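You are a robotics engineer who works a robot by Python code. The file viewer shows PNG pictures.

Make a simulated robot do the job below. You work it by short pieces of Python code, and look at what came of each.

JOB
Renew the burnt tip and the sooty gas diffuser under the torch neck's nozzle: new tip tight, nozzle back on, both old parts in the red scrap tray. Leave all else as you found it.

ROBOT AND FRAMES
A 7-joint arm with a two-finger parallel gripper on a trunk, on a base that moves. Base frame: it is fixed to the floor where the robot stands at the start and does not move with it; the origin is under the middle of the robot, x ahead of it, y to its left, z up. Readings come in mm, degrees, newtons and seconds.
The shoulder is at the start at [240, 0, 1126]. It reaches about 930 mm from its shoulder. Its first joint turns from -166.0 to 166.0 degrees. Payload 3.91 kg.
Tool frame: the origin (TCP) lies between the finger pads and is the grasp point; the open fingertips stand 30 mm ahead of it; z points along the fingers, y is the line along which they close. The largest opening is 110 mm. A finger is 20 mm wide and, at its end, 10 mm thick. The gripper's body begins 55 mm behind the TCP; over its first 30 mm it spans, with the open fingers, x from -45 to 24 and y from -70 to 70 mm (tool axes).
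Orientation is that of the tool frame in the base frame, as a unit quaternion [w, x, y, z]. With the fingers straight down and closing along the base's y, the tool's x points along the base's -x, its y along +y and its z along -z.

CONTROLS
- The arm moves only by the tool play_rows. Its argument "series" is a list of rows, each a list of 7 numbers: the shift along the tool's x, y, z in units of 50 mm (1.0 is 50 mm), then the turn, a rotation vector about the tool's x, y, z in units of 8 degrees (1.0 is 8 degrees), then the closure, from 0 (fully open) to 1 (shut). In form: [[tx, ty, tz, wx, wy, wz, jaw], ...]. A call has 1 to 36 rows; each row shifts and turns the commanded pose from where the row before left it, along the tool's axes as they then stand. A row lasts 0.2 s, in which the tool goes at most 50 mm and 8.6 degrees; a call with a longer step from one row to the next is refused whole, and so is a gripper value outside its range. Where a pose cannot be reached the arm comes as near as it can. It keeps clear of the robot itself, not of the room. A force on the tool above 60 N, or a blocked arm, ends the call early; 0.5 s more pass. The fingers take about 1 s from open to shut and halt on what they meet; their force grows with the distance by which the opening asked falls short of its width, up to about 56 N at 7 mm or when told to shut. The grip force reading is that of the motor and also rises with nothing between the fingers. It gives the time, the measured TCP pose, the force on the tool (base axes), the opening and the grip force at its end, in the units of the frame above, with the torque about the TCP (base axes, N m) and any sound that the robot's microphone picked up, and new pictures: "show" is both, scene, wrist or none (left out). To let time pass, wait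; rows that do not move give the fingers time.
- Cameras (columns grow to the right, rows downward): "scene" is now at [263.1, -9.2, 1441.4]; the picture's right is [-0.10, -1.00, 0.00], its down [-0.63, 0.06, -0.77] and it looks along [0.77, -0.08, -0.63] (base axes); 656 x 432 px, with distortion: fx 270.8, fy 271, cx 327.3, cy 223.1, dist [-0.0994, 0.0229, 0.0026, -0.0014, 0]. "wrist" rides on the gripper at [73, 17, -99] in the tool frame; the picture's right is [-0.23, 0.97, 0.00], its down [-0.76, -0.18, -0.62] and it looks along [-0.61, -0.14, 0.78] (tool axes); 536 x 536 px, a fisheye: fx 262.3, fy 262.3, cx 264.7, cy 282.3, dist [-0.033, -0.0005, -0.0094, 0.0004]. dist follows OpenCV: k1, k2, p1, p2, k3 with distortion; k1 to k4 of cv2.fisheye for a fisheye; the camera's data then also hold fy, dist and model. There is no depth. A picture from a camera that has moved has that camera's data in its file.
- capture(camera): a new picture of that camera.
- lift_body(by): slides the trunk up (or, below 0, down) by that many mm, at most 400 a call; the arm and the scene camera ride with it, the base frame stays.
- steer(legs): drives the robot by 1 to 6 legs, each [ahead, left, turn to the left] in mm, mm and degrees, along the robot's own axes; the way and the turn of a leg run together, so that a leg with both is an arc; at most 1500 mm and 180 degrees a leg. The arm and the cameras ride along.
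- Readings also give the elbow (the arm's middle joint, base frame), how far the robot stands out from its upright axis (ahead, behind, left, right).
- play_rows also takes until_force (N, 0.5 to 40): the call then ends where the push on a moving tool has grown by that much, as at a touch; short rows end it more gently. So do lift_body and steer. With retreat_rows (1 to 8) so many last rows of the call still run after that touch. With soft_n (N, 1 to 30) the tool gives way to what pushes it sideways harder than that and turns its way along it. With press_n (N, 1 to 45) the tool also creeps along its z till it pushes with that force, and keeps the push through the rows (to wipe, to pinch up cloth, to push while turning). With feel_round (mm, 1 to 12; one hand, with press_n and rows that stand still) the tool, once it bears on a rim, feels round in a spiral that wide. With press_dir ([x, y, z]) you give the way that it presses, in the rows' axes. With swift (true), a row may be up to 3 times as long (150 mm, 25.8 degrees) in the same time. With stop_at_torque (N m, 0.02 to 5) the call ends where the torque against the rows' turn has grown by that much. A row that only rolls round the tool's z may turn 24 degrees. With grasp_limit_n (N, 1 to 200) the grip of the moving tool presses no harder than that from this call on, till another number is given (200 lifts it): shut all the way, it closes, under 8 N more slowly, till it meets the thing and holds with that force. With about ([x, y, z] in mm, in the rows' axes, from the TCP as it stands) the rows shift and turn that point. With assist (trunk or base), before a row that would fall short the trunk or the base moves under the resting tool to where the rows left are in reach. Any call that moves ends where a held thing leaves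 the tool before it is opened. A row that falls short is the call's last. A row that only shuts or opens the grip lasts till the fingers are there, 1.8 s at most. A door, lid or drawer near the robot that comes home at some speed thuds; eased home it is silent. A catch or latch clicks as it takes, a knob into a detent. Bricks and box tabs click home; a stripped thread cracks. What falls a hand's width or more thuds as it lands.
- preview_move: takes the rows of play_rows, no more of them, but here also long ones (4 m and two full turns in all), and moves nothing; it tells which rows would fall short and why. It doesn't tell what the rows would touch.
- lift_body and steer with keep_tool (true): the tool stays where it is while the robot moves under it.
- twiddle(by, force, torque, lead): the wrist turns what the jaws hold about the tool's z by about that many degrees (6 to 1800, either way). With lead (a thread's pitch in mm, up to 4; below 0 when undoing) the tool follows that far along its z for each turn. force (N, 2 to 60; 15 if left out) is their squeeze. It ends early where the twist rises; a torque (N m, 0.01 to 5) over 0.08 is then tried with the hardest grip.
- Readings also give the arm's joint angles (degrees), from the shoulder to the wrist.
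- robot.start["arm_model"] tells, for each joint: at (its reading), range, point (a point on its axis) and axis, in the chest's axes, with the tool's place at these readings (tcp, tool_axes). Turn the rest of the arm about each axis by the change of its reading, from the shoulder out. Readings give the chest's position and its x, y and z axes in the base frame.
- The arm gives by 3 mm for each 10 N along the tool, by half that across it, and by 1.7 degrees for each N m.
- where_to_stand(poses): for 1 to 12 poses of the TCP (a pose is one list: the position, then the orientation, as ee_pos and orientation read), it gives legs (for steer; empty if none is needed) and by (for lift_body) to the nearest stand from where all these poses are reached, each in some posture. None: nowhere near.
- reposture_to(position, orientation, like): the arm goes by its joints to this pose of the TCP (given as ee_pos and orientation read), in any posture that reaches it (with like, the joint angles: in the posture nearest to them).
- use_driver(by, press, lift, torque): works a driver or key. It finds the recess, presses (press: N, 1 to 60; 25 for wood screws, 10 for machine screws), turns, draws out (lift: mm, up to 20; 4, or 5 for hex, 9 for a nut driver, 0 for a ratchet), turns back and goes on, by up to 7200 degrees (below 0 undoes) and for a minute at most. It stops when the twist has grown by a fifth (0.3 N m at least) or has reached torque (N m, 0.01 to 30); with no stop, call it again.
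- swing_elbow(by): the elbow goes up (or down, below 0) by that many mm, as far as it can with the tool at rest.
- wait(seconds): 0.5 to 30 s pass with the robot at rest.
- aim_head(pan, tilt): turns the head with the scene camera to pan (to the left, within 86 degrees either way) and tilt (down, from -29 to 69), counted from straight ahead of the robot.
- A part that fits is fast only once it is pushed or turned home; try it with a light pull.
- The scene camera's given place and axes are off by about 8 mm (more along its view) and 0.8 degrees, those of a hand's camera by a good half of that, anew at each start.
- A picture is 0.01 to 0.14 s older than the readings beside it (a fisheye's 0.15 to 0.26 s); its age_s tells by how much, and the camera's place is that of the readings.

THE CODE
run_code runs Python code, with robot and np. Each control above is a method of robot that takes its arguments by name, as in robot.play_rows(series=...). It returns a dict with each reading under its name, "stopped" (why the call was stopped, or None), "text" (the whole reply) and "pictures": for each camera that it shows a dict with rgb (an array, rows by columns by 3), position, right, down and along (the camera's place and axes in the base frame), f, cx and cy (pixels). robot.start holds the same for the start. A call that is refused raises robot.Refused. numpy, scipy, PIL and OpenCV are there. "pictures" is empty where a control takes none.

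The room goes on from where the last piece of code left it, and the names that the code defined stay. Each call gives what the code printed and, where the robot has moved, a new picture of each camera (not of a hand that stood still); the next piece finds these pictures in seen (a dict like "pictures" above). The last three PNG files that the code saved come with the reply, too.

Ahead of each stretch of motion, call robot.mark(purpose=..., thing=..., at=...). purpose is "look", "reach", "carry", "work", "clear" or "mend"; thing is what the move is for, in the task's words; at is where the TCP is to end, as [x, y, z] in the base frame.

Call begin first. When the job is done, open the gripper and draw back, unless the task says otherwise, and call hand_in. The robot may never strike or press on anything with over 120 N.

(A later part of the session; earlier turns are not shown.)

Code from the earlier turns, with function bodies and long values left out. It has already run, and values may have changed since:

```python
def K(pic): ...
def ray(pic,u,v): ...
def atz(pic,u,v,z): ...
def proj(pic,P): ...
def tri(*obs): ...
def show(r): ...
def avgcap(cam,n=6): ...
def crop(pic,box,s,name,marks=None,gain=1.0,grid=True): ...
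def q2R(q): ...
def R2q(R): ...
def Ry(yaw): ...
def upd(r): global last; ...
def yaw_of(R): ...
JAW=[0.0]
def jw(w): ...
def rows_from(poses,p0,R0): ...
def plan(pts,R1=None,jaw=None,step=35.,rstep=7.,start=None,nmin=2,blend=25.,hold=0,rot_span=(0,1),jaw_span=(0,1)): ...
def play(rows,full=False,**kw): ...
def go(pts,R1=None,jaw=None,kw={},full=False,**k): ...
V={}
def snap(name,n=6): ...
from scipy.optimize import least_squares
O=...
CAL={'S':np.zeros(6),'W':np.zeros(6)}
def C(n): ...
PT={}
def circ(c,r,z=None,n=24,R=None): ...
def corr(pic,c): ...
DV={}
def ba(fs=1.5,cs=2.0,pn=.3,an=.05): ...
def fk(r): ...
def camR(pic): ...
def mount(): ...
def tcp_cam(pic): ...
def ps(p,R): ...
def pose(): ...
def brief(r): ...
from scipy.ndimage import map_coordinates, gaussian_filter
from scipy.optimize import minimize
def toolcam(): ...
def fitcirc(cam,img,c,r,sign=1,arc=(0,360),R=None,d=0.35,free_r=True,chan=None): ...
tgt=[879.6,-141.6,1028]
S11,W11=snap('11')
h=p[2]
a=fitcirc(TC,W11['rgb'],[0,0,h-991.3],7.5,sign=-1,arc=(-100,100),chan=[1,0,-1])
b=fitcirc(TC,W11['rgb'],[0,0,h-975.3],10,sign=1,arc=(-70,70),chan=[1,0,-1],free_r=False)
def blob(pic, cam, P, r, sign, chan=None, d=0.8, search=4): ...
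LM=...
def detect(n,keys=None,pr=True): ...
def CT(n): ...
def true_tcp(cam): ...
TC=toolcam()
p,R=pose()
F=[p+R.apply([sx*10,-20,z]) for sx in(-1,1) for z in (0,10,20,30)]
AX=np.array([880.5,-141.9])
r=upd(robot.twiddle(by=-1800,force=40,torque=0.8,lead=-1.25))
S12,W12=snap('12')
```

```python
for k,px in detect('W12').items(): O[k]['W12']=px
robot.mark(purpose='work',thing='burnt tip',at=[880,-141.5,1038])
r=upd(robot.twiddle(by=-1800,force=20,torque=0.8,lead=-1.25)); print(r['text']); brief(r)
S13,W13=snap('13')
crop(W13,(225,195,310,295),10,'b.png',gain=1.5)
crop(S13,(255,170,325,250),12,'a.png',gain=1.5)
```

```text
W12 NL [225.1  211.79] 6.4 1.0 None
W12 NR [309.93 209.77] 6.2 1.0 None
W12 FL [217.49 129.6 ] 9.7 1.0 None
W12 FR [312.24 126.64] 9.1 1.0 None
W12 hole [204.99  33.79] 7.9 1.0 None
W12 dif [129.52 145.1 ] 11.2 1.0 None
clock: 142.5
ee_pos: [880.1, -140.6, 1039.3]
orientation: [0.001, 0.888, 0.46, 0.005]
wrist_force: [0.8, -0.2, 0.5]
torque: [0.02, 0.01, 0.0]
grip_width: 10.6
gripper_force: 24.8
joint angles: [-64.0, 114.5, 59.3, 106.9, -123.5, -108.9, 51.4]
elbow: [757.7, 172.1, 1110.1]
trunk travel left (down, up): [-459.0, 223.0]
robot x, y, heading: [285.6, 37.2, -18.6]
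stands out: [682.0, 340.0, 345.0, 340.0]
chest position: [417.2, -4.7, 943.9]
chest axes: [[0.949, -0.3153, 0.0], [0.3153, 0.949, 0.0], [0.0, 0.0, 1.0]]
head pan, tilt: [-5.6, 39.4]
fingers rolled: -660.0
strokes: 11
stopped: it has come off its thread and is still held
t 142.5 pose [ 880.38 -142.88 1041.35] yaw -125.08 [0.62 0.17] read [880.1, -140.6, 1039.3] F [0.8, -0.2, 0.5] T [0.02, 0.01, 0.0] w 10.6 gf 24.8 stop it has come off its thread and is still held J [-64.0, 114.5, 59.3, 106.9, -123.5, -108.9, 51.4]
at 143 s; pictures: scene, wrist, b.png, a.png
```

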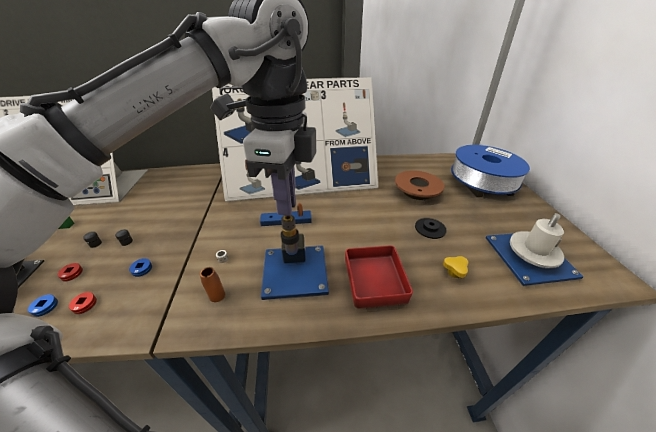

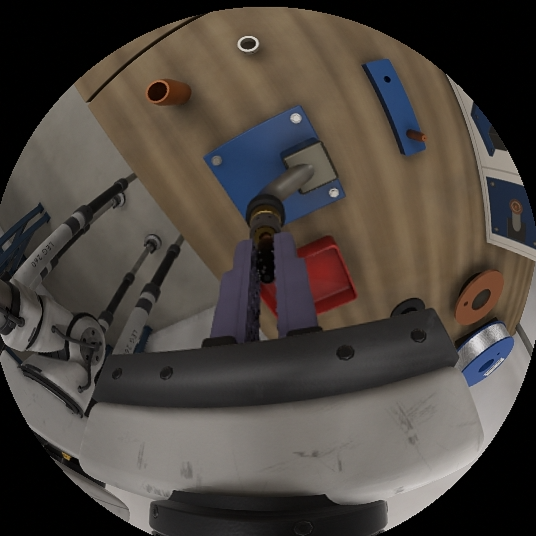

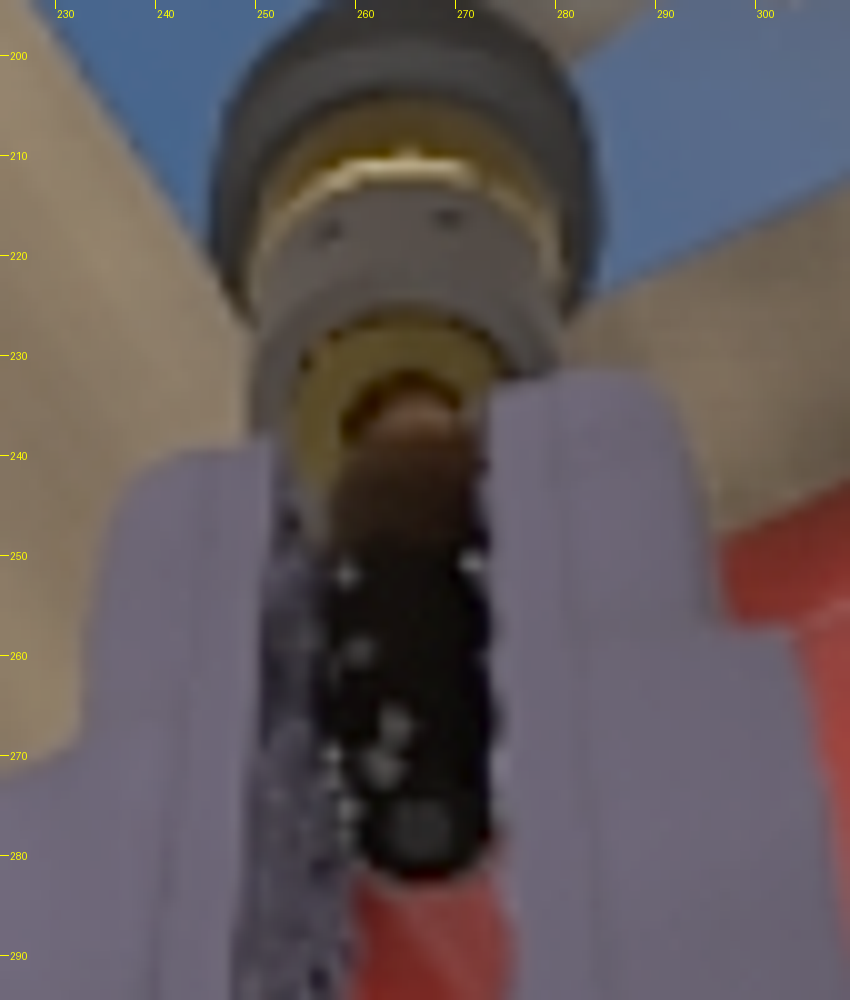

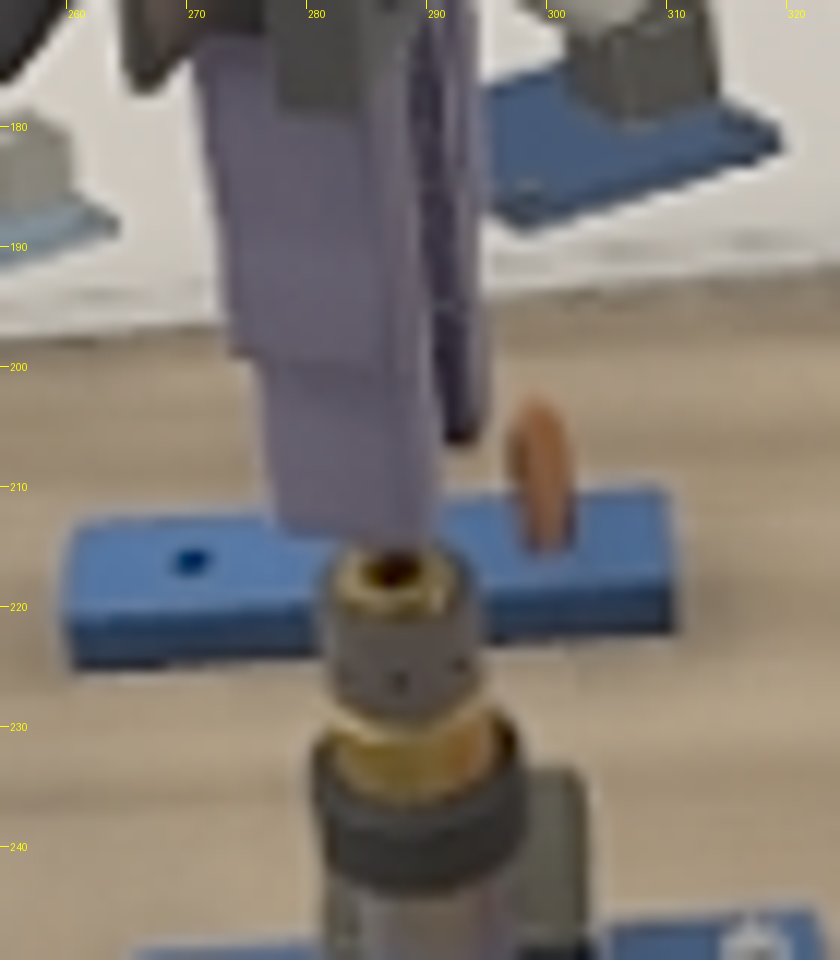

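```python
for k,px in detect('W13').items(): O[k]['W13']=px
ba(fs=.5,cs=.5,pn=1.,an=.3); TC=toolcam()
for n in ['W11','W12','W13']: print(n,ps(*true_tcp(CT(n))),'| enc',ps(*V[n]['tcp']))
T=[tri((C('S3'),*a),(CT('W12'),*b)) for a,b in [((346,250),(360,154)),((393.5,246.5),(438,168)),((411,292.5),(422,252)),((356,298.5),(352,251))]]
print(T); TRAY=np.mean([t[0] for t in T],0); print(TRAY)
# diffuser/brass boundary in several views
for n in ['W10','W11','W12','W13']:
    for z in (991,994):
        print(n,z,fitcirc(CT(n),V[n]['rgb'],[*AX,z],7.5,sign=-1,arc=(-90,60),R=V[n]['tcp'][1],chan=[1,0,-1],free_r=False)[0][:2])
```

```text
W13 NL [216.25 160.02] 6.5 1.0 None
W13 NR [259.9  229.21] 1.5 0.38 None
W13 FL [295.43 117.77] 9.4 1.0 None
W13 FR [333.45 192.28] 9.0 1.0 None
W13 hole [386.71  78.79] 7.6 1.0 None
W13 dif [247.64  43.07] 11.7 1.0 None
S [-0.86 -7.57 25.39  0.39  0.25  0.51  0.25  0.   -0.07] [2.14 2.05 3.19 0.28 0.31 0.28 0.47 0.49 0.49]
W [-0.89 -3.32 -2.6   0.05 -0.01 -0.15 -0.35  0.16  0.18] [0.65 0.75 1.33 0.18 0.22 0.23 0.34 0.46 0.47]
fing [ 9.38 29.98] cost 40.96866677970931
NL [864.72 -85.86 859.58] [0.5  0.55 1.45]
NR [ 833.72 -176.22  859.57] [0.56 0.65 1.46]
FL [ 954.87 -116.67  859.72] [0.6  0.71 1.54]
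FR [ 924.08 -207.19  859.28] [0.64 0.8  1.57]
noz [ 880.57 -141.87 1026.85] [0.3  0.39 0.99]
dif [988.23 -22.54 864.81] [0.89 0.9  1.53]
tip [1045.   -213.83  893.49] [1.31 1.3  1.95]
hole [1067.82 -147.83  862.16] [1.22 1.17 1.89]
cardBL [1204.99  -56.58  848.55] [4.66 1.86 4.31]
ball [ 880.32 -141.39 1025.36] [0.32 0.46 1.09]
[(('fing', 'W5', 1, -1), [2.4, -0.2]), (('fing', 'W10', 1, -1), [-0.6, -1.6]), (('fing', 'W10', 1, 1), [-3.2, 0.1])]
W11 [ 880.01 -141.4  1027.98] yaw -109.92 [0.37 0.2 ] | enc [ 880.3  -142.51 1027.9 ] yaw -109.93 [0.4  0.11]
W12 [ 879.97 -141.88 1033.7 ] yaw 172.20 [0.66 0.05] | enc [ 879.65 -141.01 1034.15] yaw 172.22 [0.64 0.26]
W13 [ 880.34 -142.64 1040.36] yaw -125.13 [0.6  0.25] | enc [ 880.38 -142.88 1041.35] yaw -125.08 [0.62 0.17]
[(array([ 884.5 , -248.05,  874.53]), [3.49, 3.49]), (array([ 851.63, -340.52,  876.4 ]), [0.81, 0.81]), (array([ 745.29, -303.51,  879.59]), [1.63, 1.63]), (array([ 775.16, -211.51,  877.82]), [1.52, 1.52])]
[ 814.14 -275.9   877.09]
W10 991 [ 879.59 -141.82]
W10 994 [ 880.44 -140.8 ]
W11 991 [ 879.94 -141.96]
W11 994 [ 880.83 -140.69]
W12 991 [ 879.22 -141.2 ]
W12 994 [ 880.58 -141.85]
W13 991 [ 879.42 -142.32]
W13 994 [ 880.51 -141.46]
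at 143 s; pictures: none, as the robot has not moved
```

```python
AX=np.array([880.5,-141.5]); JAW[0]=1.0
p,R=pose()
D1=[835,-284]
robot.mark(purpose='carry',thing='burnt tip',at=[*D1,895])
rows=plan([[p[0],p[1],1068],[*D1,1050],[*D1,904]],Ry(-42),step=35,blend=18,rot_span=(.07,.75),rstep=8)
print(len(rows),robot.preview_move(series=rows)['text']); print(np.array(rows)[:4]*[50,50,50,8,8,8,1])
play(rows)
play([[0,0,3/50,0,0,0,1]]*6,until_force=2)
S14,W14=snap('14')
crop(S14,(320,200,440,320),8,'a.png',gain=1.3)
```

```text
20 every row is in reach
[[  0.08   0.06  -8.69   0.     0.     0.     1.  ]
 [ -1.04   0.43 -10.41   0.     0.     0.     1.  ]
 [ -9.81   3.1   -5.69   0.03  -0.01  -3.94   1.  ]
 [-13.64   3.22   1.07   0.05  -0.01  -5.56   1.  ]]
t 147.0 pose [ 834.1  -281.76  901.03] yaw -41.81 [ 0.17 -0.1 ] read [833.3, -281.9, 901.9] F [0.0, -0.3, 0.0] T [-0.01, -0.01, -0.01] w 10.0 gf 51.6 stop None J [-43.7, 107.6, 74.6, 117.1, -112.6, -95.0, -53.4]
t 148.1 pose [ 834.26 -281.23  898.69] yaw -41.71 [ 0.03 -0.07] read [833.6, -281.5, 897.4] F [-0.1, 1.6, 0.6] T [-0.01, -0.04, 0.0] w 10.0 gf 51.1 stop stopped in row 3: the force on the tool changed by as much as was asked; the commanded pose now lies on the row's line, as far along as the tool got J [-43.7, 107.1, 75.0, 117.4, -112.0, -94.8, -53.5]
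at 148 s; pictures: scene, wrist, a.png
```

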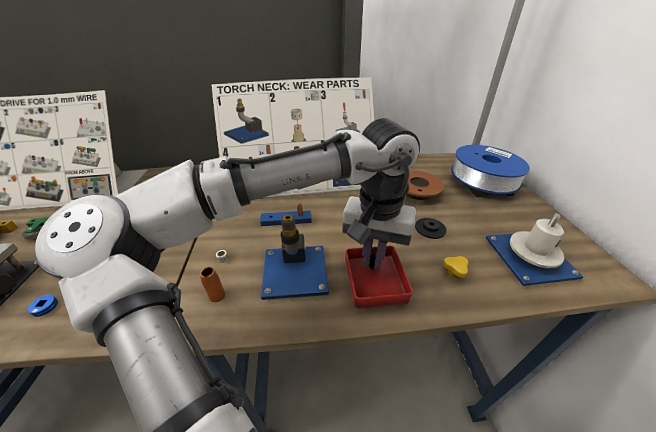

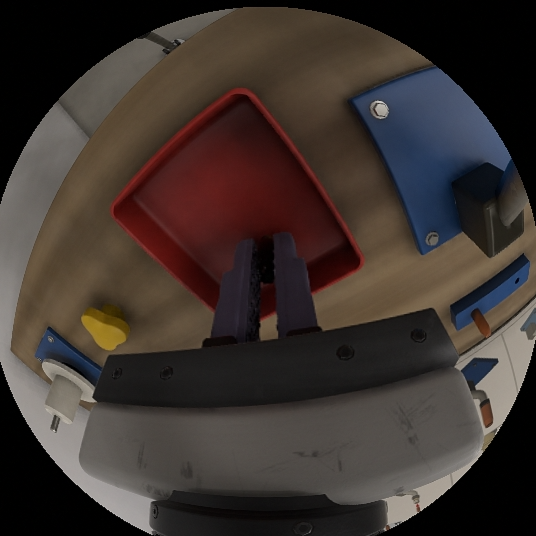

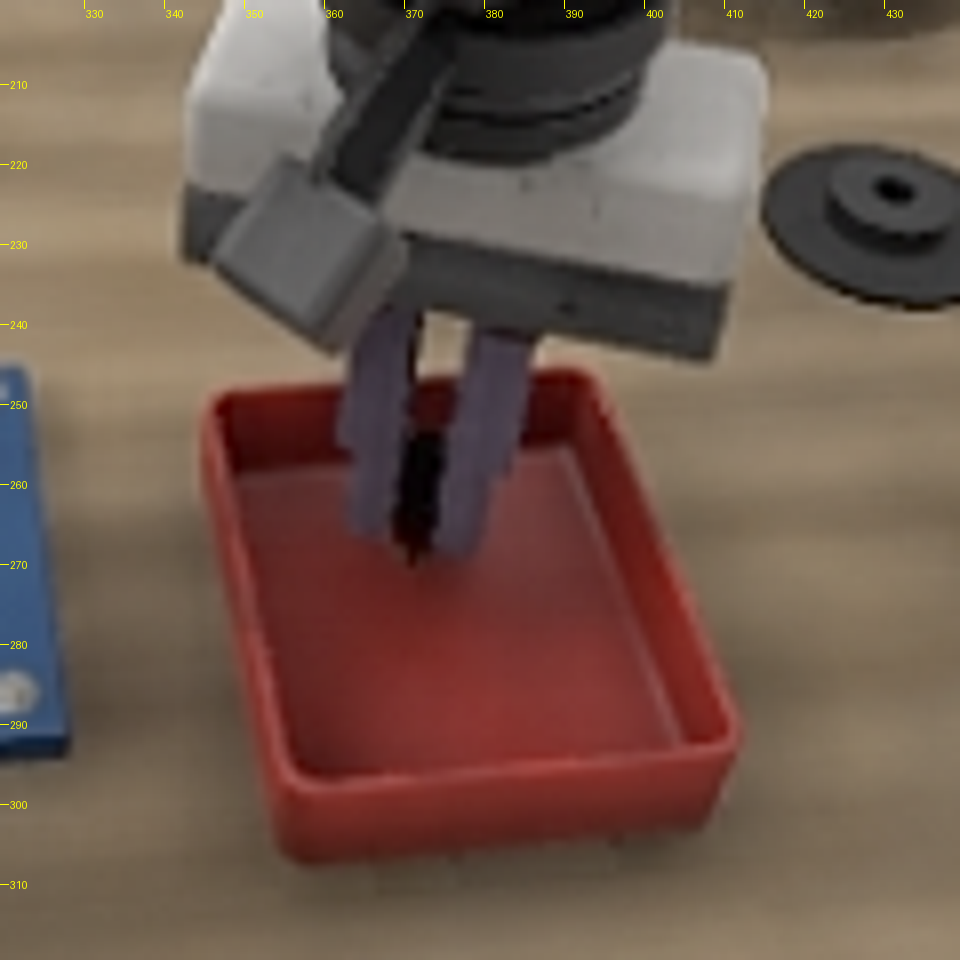

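```python
robot.mark(purpose='clear',thing='burnt tip',at=[834,-281,950])
play([[0,0,0,0,0,0,jw(34)]])
robot.mark(purpose='reach',thing='sooty gas diffuser',at=[*AX,1011])
p,R=pose()
rows=plan([[p[0],p[1],1050],[*AX,1056],[*AX,1030]],Ry(-50),step=35,blend=50,hold=1)
print(len(rows),robot.preview_move(series=rows)['text'])
play(rows,full=True)
S15,W15=snap('15')
def locate(n,keys=None,extra={},pr=False):
    d=detect(n,keys,pr=pr); d.update(extra)
    def res(x):
        cam=corr(V[n],CAL['W']+np.r_[x,0,0,0])
        return np.concatenate([(proj(cam,[PT[k]])[0]-px)/.25 for k,px in d.items()]+[x/[1,1,1,.25,.25,.3]])
    s=least_squares(res,np.zeros(6),loss='soft_l1',f_scale=2.); DV[n]=s.x
    for k,px in d.items(): O[k][n]=px
    print(n,list(d),'cost %.1f'%s.cost,'true',ps(*true_tcp(CT(n))),'| enc',ps(*V[n]['tcp']))
    return true_tcp(CT(n))
locate('W15')
crop(W15,(225,185,310,285),10,'b.png',gain=1.5,marks=proj(CT('W15'),np.vstack([circ(AX,4,993.5),circ(AX,10,993.5),circ(AX,10,977.5)])))
crop(S15,(255,170,420,315),6,'a.png',gain=1.3)
```

```text
t 149.1 pose [ 834.25 -281.22  898.68] yaw -41.71 [ 0.02 -0.06] read [833.6, -281.5, 897.4] F [0.0, -1.0, -1.3] T [-0.03, 0.0, 0.01] w 34.3 gf 0.1 stop None J [-43.7, 107.1, 75.0, 117.4, -112.0, -94.8, -53.5]
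12 every row is in reach
clock: 151.8
ee_pos: [880.7, -141.6, 1026.8]
orientation: [0.0, 0.424, 0.906, 0.001]
wrist_force: [1.2, 0.3, 0.3]
torque: [0.02, 0.01, -0.01]
grip_width: 34.3
gripper_force: 0.0
joint angles: [-63.7, 112.6, 60.1, 108.1, -122.4, -108.5, -24.1]
elbow: [760.6, 172.9, 1099.8]
joints allow a turn about the tool's z of: [200.0, -40.0]
trunk travel left (down, up): [-459.0, 223.0]
robot x, y, heading: [285.6, 37.2, -18.6]
stands out: [674.0, 340.0, 348.0, 340.0]
chest position: [417.2, -4.7, 943.9]
chest axes: [[0.949, -0.3153, 0.0], [0.3153, 0.949, 0.0], [0.0, 0.0, 1.0]]
head pan, tilt: [-5.6, 39.4]
t 151.8 pose [ 881.93 -141.96 1026.29] yaw -50.12 [ 0.07 -0.04] read [880.7, -141.6, 1026.8] F [1.2, 0.3, 0.3] T [0.02, 0.01, -0.01] w 34.3 gf 0.0 stop None J [-63.7, 112.6, 60.1, 108.1, -122.4, -108.5, -24.1]
W15 ['NL', 'NR', 'FL', 'hole', 'dif'] cost 0.6 true [ 881.88 -142.38 1026.4 ] yaw -50.28 [ 0.13 -0.11] | enc [ 881.93 -141.96 1026.29] yaw -50.12 [ 0.07 -0.04]
at 152 s; pictures: scene, wrist, b.png, a.png
```

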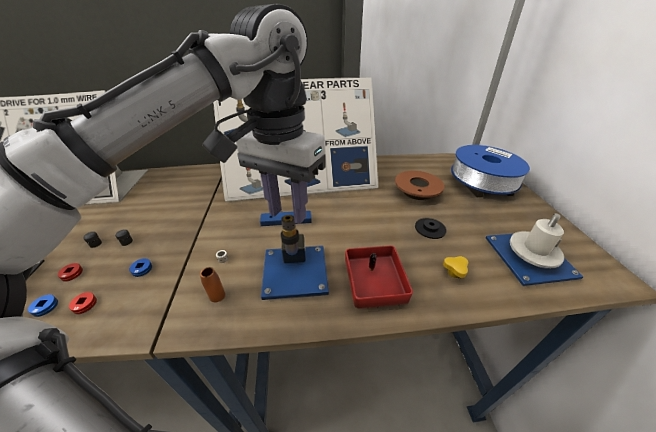

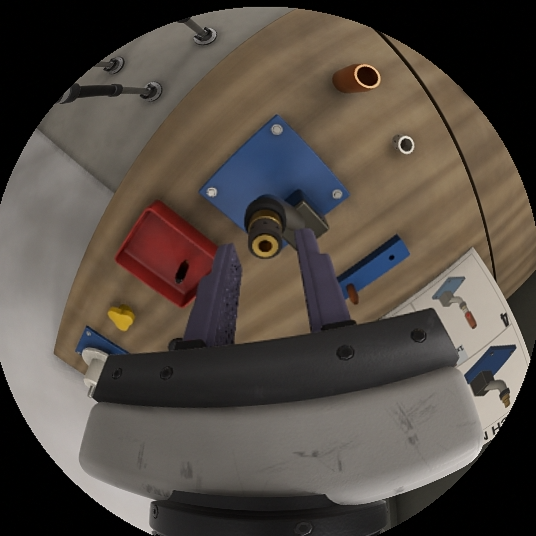

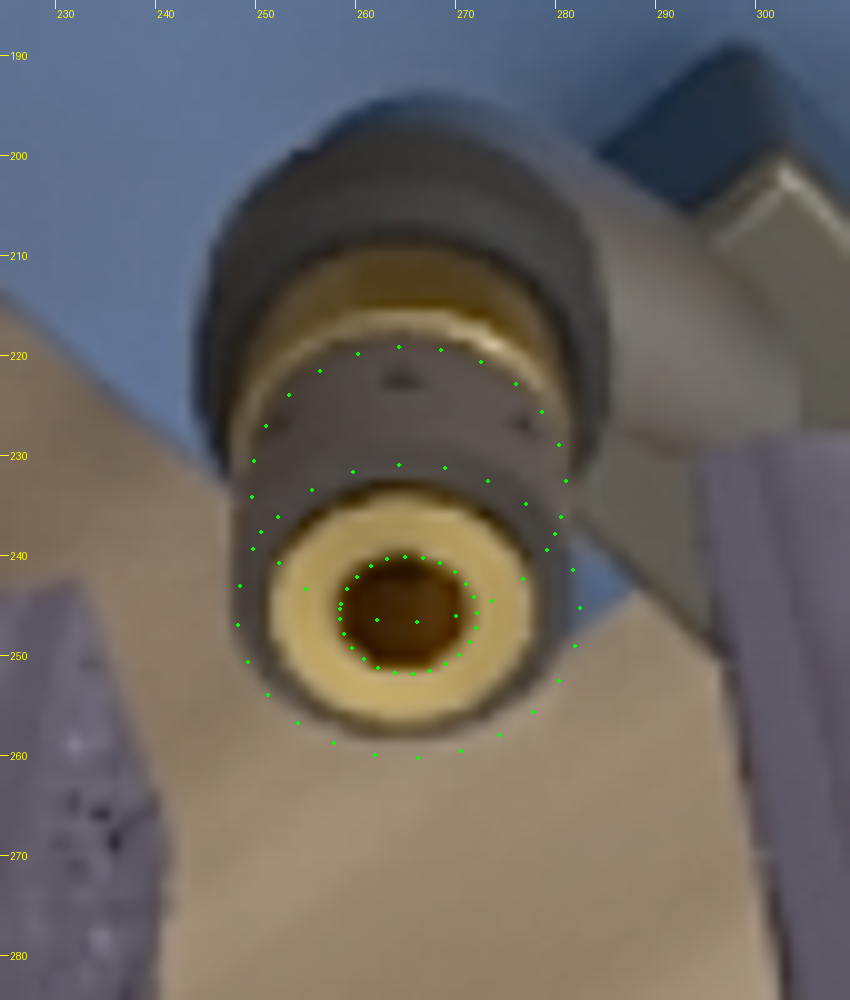

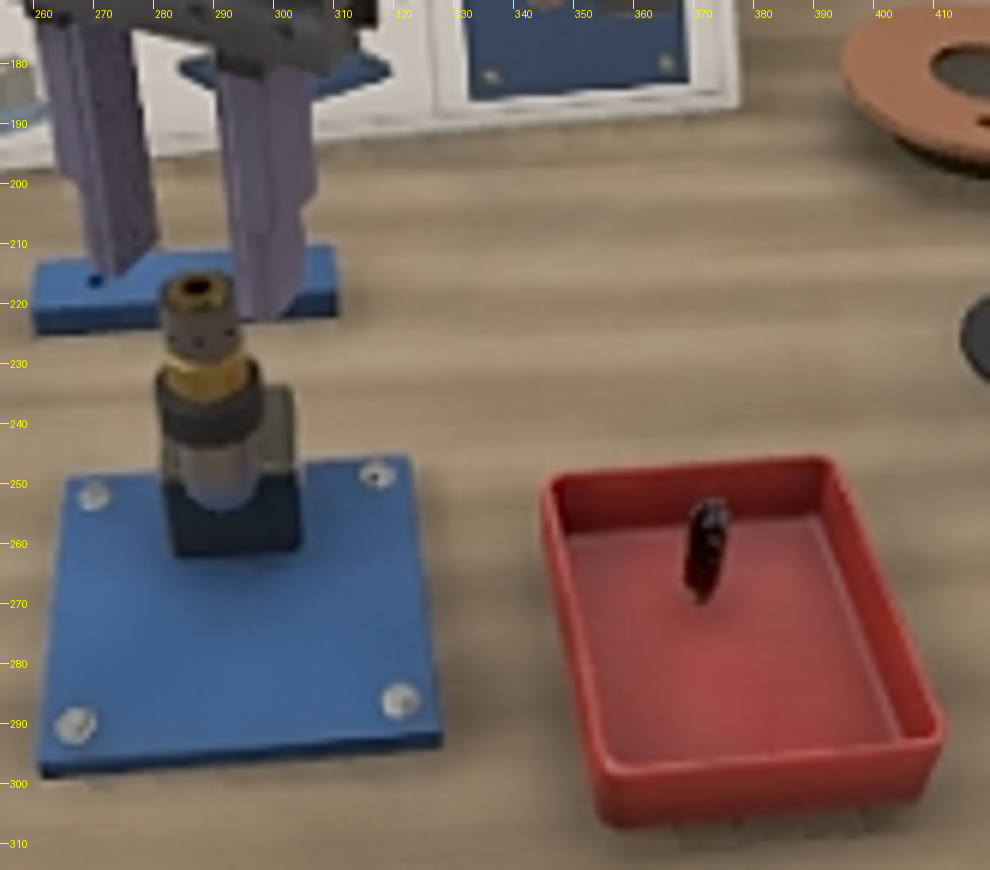

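```python
PT['post']=np.array([*AX,993.5]); LM['post']=(3.8,1,[1,1,0]); O['post']={}
px=blob(W15,CT('W15'),PT['post'],3.8,1,[1,1,0],d=.5); print(px); O['post']['W15']=tuple(px[0])
print(fitcirc(CT('W15'),W15['rgb'],PT['post'],7.5,-1,chan=[1,1,0]),fitcirc(CT('W15'),W15['rgb'],PT['post'],3.8,1,chan=[1,1,0]))
tgt=[880.5,-141.3,1009.7]
robot.mark(purpose='reach',thing='sooty gas diffuser',at=tgt)
go([tgt],Ry(-50),jaw=jw(30),step=9,hold=1)
S16,W16=snap('16'); locate('W16')
print(fitcirc(TC,W16['rgb'],[0,0,16],7.5,-1,chan=[1,1,0]))
crop(W16,(225,195,310,295),10,'b.png',gain=1.5)
crop(S16,(255,180,325,260),12,'a.png',gain=1.3)
```

```text
(array([264.65, 245.84]), np.float64(12.296183850555822), np.float64(1.0))
(array([ 880.06, -141.48,    7.52]), np.float64(-10.511161552563872)) (array([ 880.09, -141.47,    4.01]), np.float64(-11.073143768703082))
t 152.8 pose [ 881.25 -141.24 1012.75] yaw -50.23 [ 0.03 -0.11] read [880.7, -141.4, 1011.3] F [0.4, -0.4, 0.0] T [-0.01, 0.0, 0.03] w 31.3 gf 0.1 stop None J [-64.0, 111.3, 60.9, 110.1, -121.3, -107.5, -24.7]
W16 ['NL', 'NR', 'FL', 'hole', 'dif', 'post'] cost 1.5 true [ 882.23 -141.91 1012.69] yaw -50.36 [-0.01 -0.2 ] | enc [ 881.25 -141.24 1012.75] yaw -50.23 [ 0.03 -0.11]
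(array([ 2.3 , -3.44,  9.96]), np.float64(-2.4932759013293126))
at 153 s; pictures: scene, wrist, b.png, a.png
```

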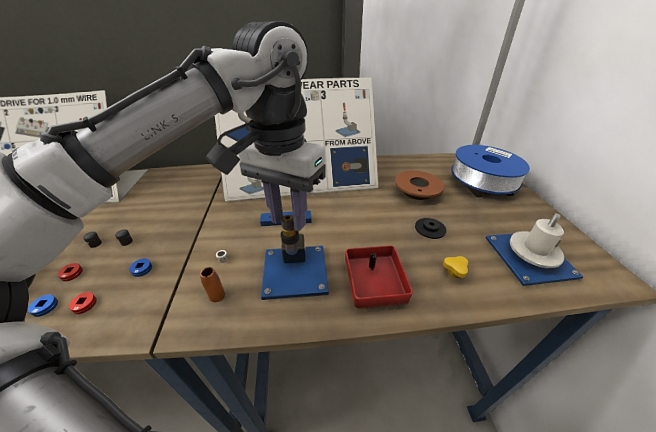

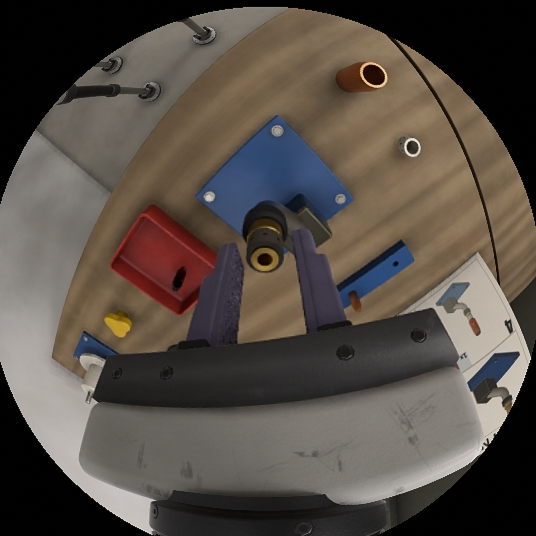

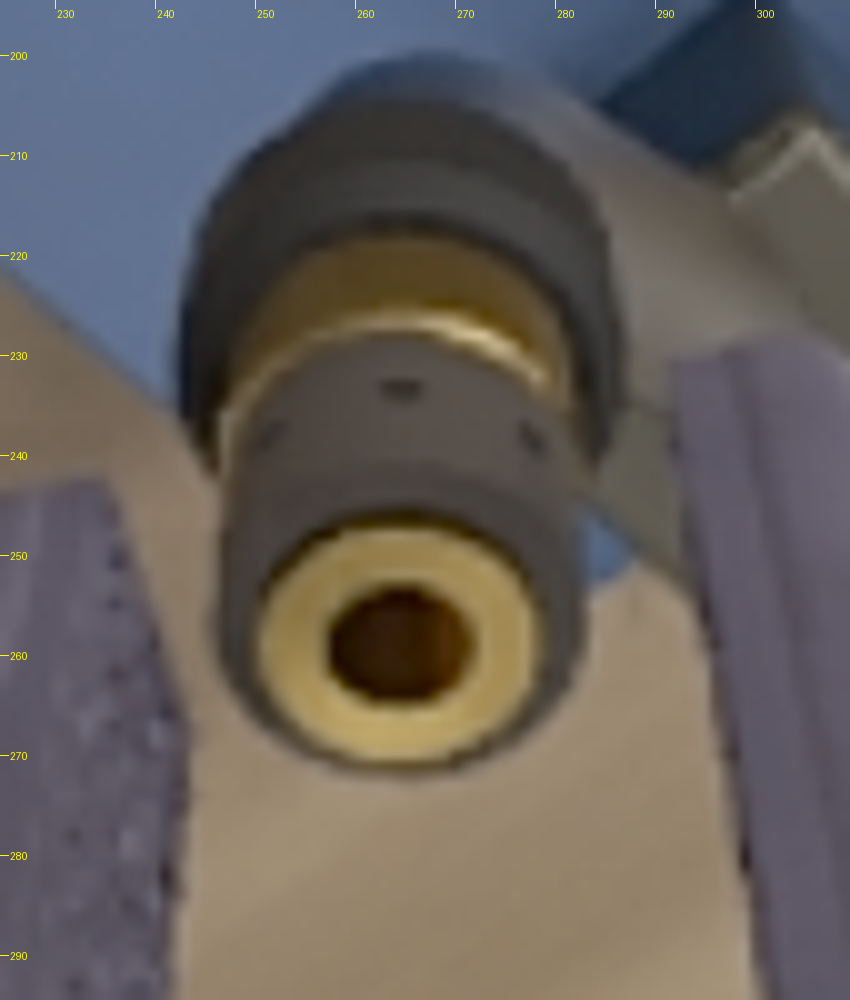

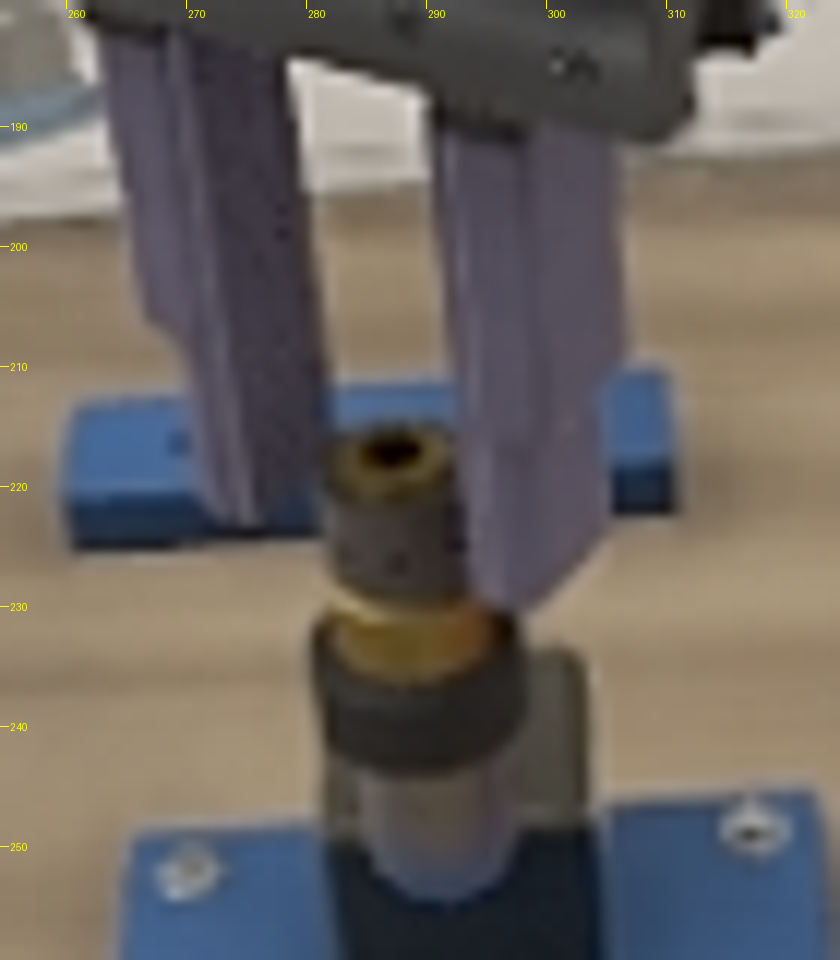

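```python
AX=np.array([880.3,-141.5]); PT['post'][:2]=AX
p,R=pose()
d=R.inv().apply([-1.6,0.3,-3.0])/50
robot.mark(purpose='reach',thing='sooty gas diffuser',at=[*AX,1010])
play([[*d,0,0,0,jw(27)],[0,0,0,0,0,0,1],[0,0,0,0,0,0,1]],grasp_limit_n=20)
S17,W17=snap('17'); DIF_POSE=locate('W17'); DIF_ENC=pose()
robot.mark(purpose='work',thing='sooty gas diffuser',at=[*AX,1034])
play([[0,0,-5/50,0,0,0,1]]*5,until_force=15,full=True)
S18,W18=snap('18'); locate('W18',['NL','NR','FL','hole','dif'])
crop(W17,(225,195,310,295),8,'c.png',gain=1.5)
crop(W18,(225,195,310,295),8,'b.png',gain=1.5)
crop(S18,(255,170,325,250),10,'a.png',gain=1.3)
```

```text
t 154.5 pose [ 879.29 -141.24 1008.69] yaw -50.20 [-0.02 -0.  ] read [879.6, -141.0, 1008.2] F [-0.4, -0.1, 0.2] T [0.0, 0.01, 0.02] w 19.5 gf 16.3 stop None J [-64.2, 110.9, 61.0, 110.7, -121.1, -107.3, -24.9]
W17 ['NL', 'NR', 'FL', 'hole', 'dif', 'post'] cost 1.3 true [ 880.19 -141.64 1008.42] yaw -50.33 [ 0.09 -0.1 ] | enc [ 879.29 -141.24 1008.69] yaw -50.20 [-0.02 -0.  ]
clock: 155.9
ee_pos: [877.6, -141.0, 1034.2]
orientation: [0.0, 0.425, 0.905, 0.001]
wrist_force: [0.9, -0.4, -0.4]
torque: [-0.01, 0.01, 0.01]
grip_width: 19.5
gripper_force: 16.3
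joint angles: [-63.5, 112.6, 58.8, 107.7, -122.9, -109.7, -24.6]
elbow: [762.2, 174.8, 1098.0]
joints allow a turn about the tool's z of: [200.0, -40.0]
trunk travel left (down, up): [-459.0, 223.0]
robot x, y, heading: [285.6, 37.2, -18.6]
stands out: [670.0, 340.0, 346.0, 340.0]
chest position: [417.1, -4.7, 943.9]
chest axes: [[0.949, -0.3154, 0.0], [0.3154, 0.949, 0.0], [0.0, 0.0, 1.0]]
head pan, tilt: [-5.6, 39.4]
t 155.9 pose [ 877.79 -141.23 1034.35] yaw -50.22 [-0.   -0.04] read [877.6, -141.0, 1034.2] F [0.9, -0.4, -0.4] T [-0.01, 0.01, 0.01] w 19.5 gf 16.3 stop None J [-63.5, 112.6, 58.8, 107.7, -122.9, -109.7, -24.6]
W18 ['NL', 'NR', 'FL', 'hole', 'dif'] cost 1.4 true [ 878.51 -141.64 1033.43] yaw -50.33 [ 0.1  -0.13] | enc [ 877.79 -141.23 1034.35] yaw -50.22 [-0.   -0.04]
at 156 s; pictures: scene, wrist, c.png, b.png, a.png
```

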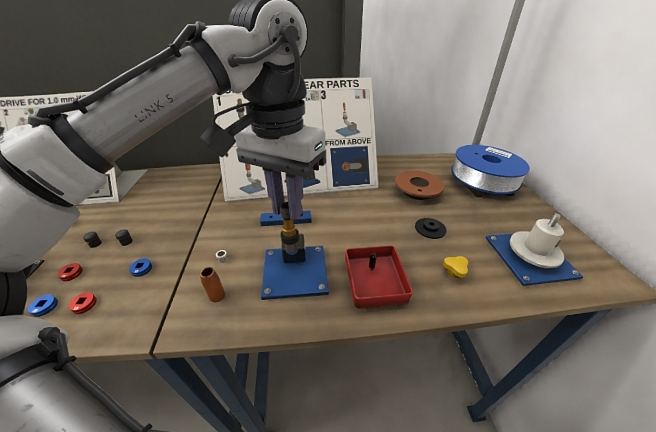

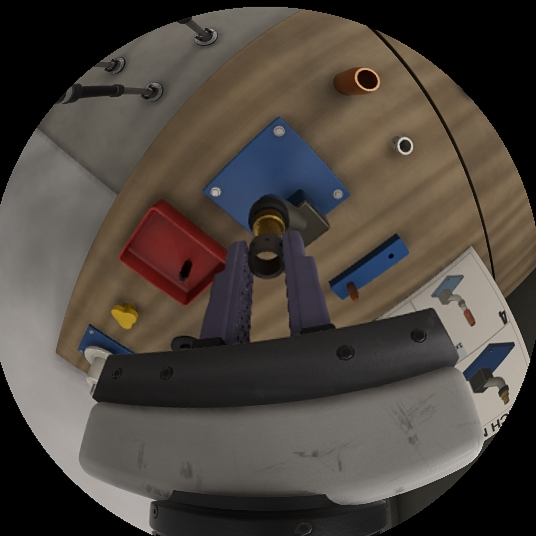

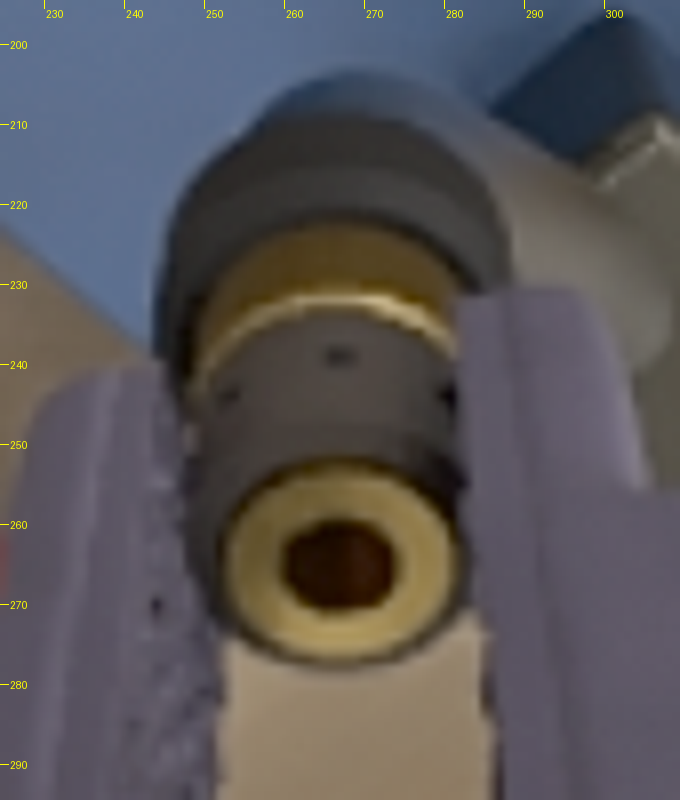

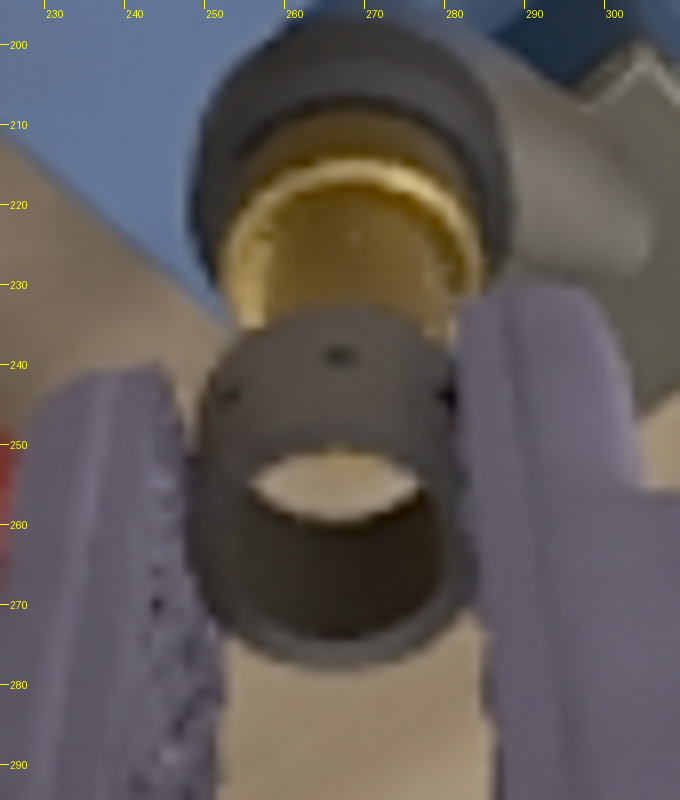

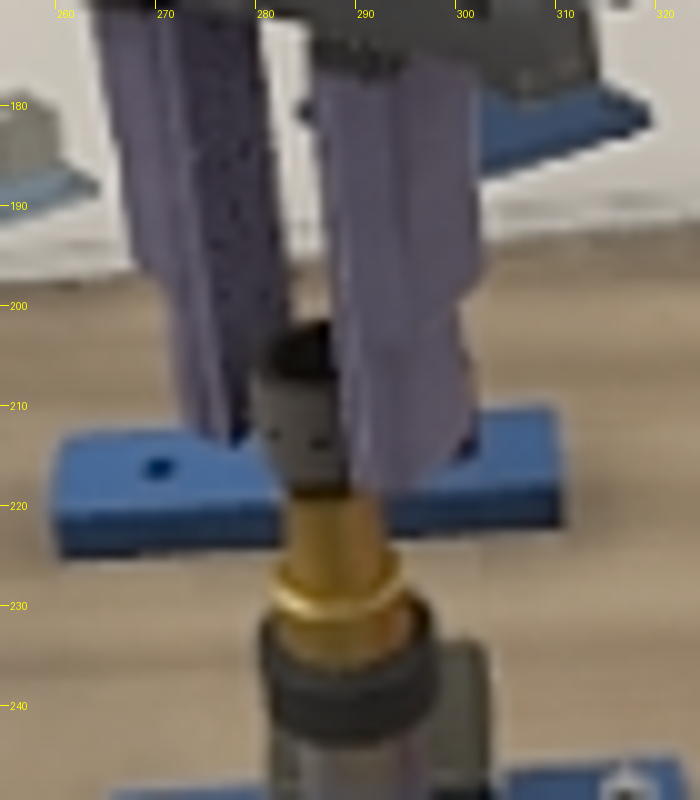

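```python
p,R=pose()
D2=[795,-269.5]
robot.mark(purpose='carry',thing='sooty gas diffuser',at=[*D2,884])
rows=plan([[p[0],p[1],1048],[*D2,1040],[*D2,893]],Ry(-46),step=35,blend=30,rstep=8)
print(len(rows),robot.preview_move(series=rows)['text'])
play(rows)
play([[0,0,3/50,0,0,0,1]]*6,until_force=2.5)
S19,W19=snap('19')
crop(S19,(320,200,440,320),8,'a.png',gain=1.3)
ba(fs=.5,cs=.5,pn=1.,an=.25); TC=toolcam()
```

```text
11 every row is in reach
t 158.6 pose [ 796.15 -269.97  894.62] yaw -45.85 [-0.2  -0.22] read [795.8, -268.6, 892.9] F [-0.8, 0.4, -0.4] T [0.02, -0.01, 0.01] w 19.5 gf 16.7 stop None J [-45.9, 107.4, 73.1, 124.5, -114.0, -93.2, -54.3]
t 160.0 pose [ 796.44 -270.84  886.13] yaw -45.93 [-0.15 -0.12] read [794.6, -269.2, 885.7] F [0.3, 0.2, -0.6] T [-0.02, -0.03, 0.0] w 19.5 gf 16.6 stop stopped in row 5: the force on the tool changed by as much as was asked; the commanded pose now lies on the row's line, as far along as the tool got J [-45.7, 106.9, 74.0, 124.9, -113.0, -92.7, -54.6]
S [-0.97 -8.03 25.4   0.33  0.26  0.51  0.26  0.01 -0.08] [2.07 1.98 3.16 0.27 0.29 0.26 0.47 0.49 0.49]
W [-0.68 -3.22 -2.19  0.04 -0.06 -0.13 -0.37  0.23  0.2 ] [0.59 0.72 1.26 0.17 0.21 0.22 0.34 0.46 0.47]
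fing [ 9.35 29.98] cost 46.03617706551867
NL [864.51 -85.9  859.64] [0.46 0.49 1.39]
NR [ 833.5  -176.19  859.63] [0.5  0.58 1.41]
FL [ 954.59 -116.67  859.72] [0.55 0.63 1.46]
FR [ 923.81 -207.12  859.29] [0.58 0.71 1.53]
noz [ 880.53 -141.87 1026.84] [0.29 0.37 0.98]
dif [987.95 -22.57 864.89] [0.83 0.84 1.45]
tip [1044.61 -213.76  893.45] [1.26 1.22 1.91]
hole [1067.45 -147.8   862.11] [1.13 1.08 1.8 ]
cardBL [1204.54  -56.67  848.37] [4.56 1.77 4.23]
ball [ 880.28 -141.41 1025.36] [0.31 0.44 1.08]
post [ 879.94 -141.23  993.96] [1.98 3.88 6.71]
[(('fing', 'W5', 1, -1), [2.6, -0.2]), (('fing', 'W10', 1, -1), [-0.6, -1.7]), (('fing', 'W10', 1, 1), [-3.2, 0.1])]
at 160 s; pictures: scene, wrist, a.png
```

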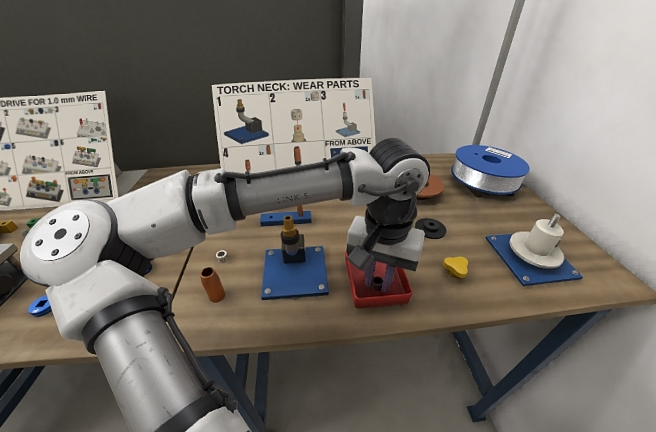

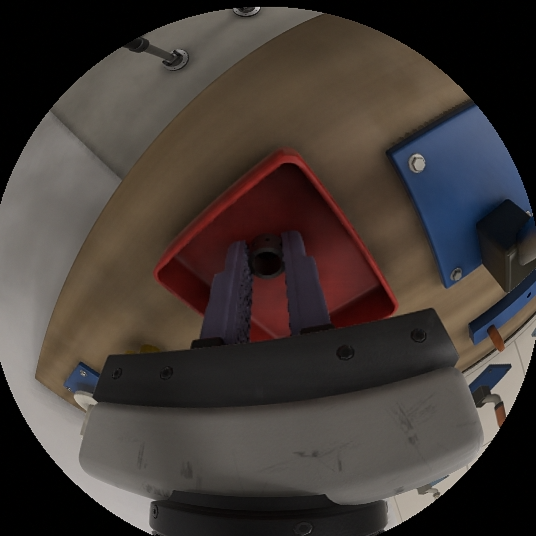

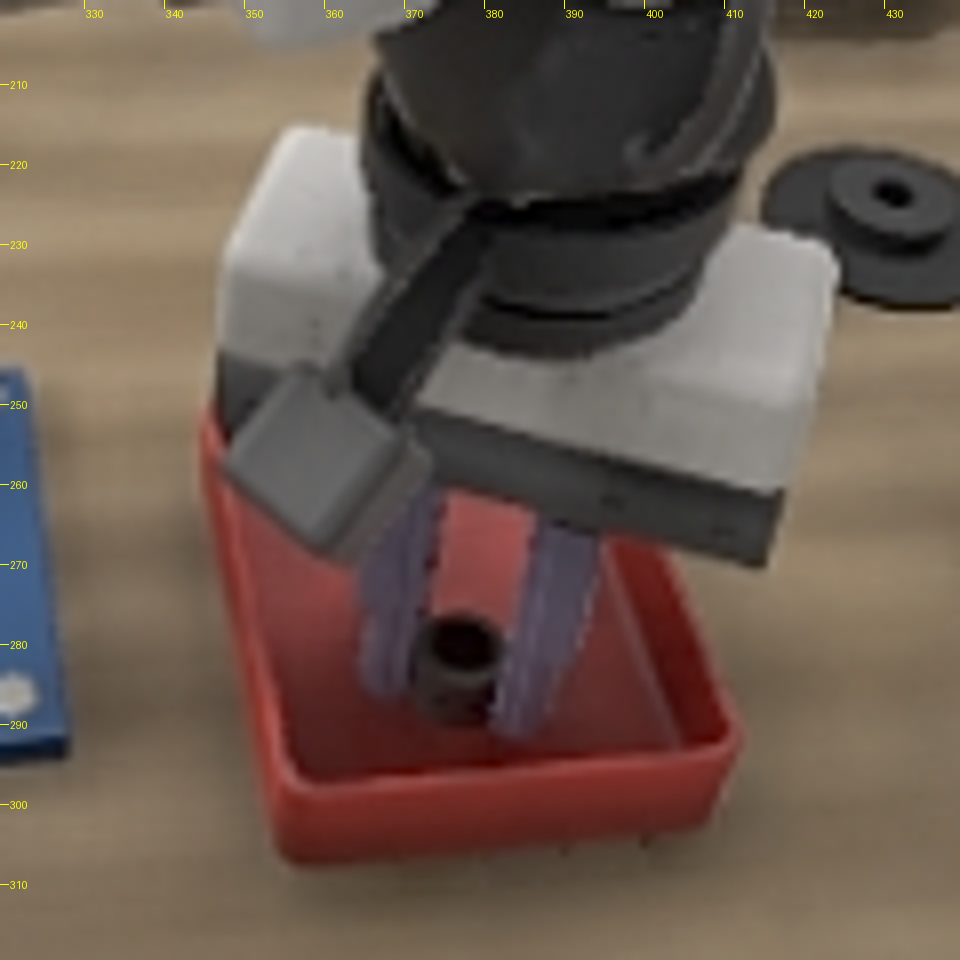

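```python
PT['post']=np.array([880.2,-141.45,993.7])
robot.mark(purpose='clear',thing='sooty gas diffuser',at=[796,-270,950])
play([[0,0,0,0,0,0,jw(32)]])
Dn=PT['dif']
robot.mark(purpose='reach',thing='new gas diffuser',at=[Dn[0],Dn[1],883])
p,R=pose()
rows=plan([[p[0],p[1],1056],[Dn[0],Dn[1],1056],[Dn[0],Dn[1],902]],Ry(-50),jaw=jw(36),jaw_span=(.4,.42),step=42,blend=60,hold=1)
print(len(rows),robot.preview_move(series=rows)['text'])
play(rows)
S20,W20=snap('20')
p,R=pose()
print(fitcirc(C('W20'),W20['rgb'],PT['dif'],7.6,1),fitcirc(C('W20'),W20['rgb'],PT['dif'],10,-1))
print(fitcirc(TC,W20['rgb'],[0,0,p[2]-864.9],7.6,1))
crop(W20,(225,195,310,295),10,'b.png',marks=proj(C('W20'),np.vstack([circ(Dn,10),circ(Dn,10,848.5)])))
```

```text
t 160.6 pose [ 796.54 -270.85  886.13] yaw -45.92 [-0.16 -0.13] read [794.6, -269.2, 885.7] F [0.8, -0.1, 0.1] T [-0.01, -0.03, 0.02] w 32.2 gf 0.1 stop None J [-45.7, 106.9, 74.0, 124.9, -113.0, -92.6, -54.6]
20 every row is in reach
t 164.7 pose [988.42 -21.93 899.63] yaw -49.79 [0.18 0.15] read [988.2, -20.5, 899.5] F [0.2, -0.1, 0.5] T [0.02, 0.02, 0.0] w 36.4 gf 0.1 stop None J [-73.8, 103.3, 76.8, 103.2, -106.0, -99.4, -0.9]
(array([986.35, -18.8 ,   7.21]), np.float64(-7.539114407032179)) (array([986.31, -18.68,   9.81]), np.float64(-6.026642573219623))
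(array([ 0.85, -0.31,  9.65]), np.float64(-2.002255221786317))
at 165 s; pictures: scene, wrist, b.png
```

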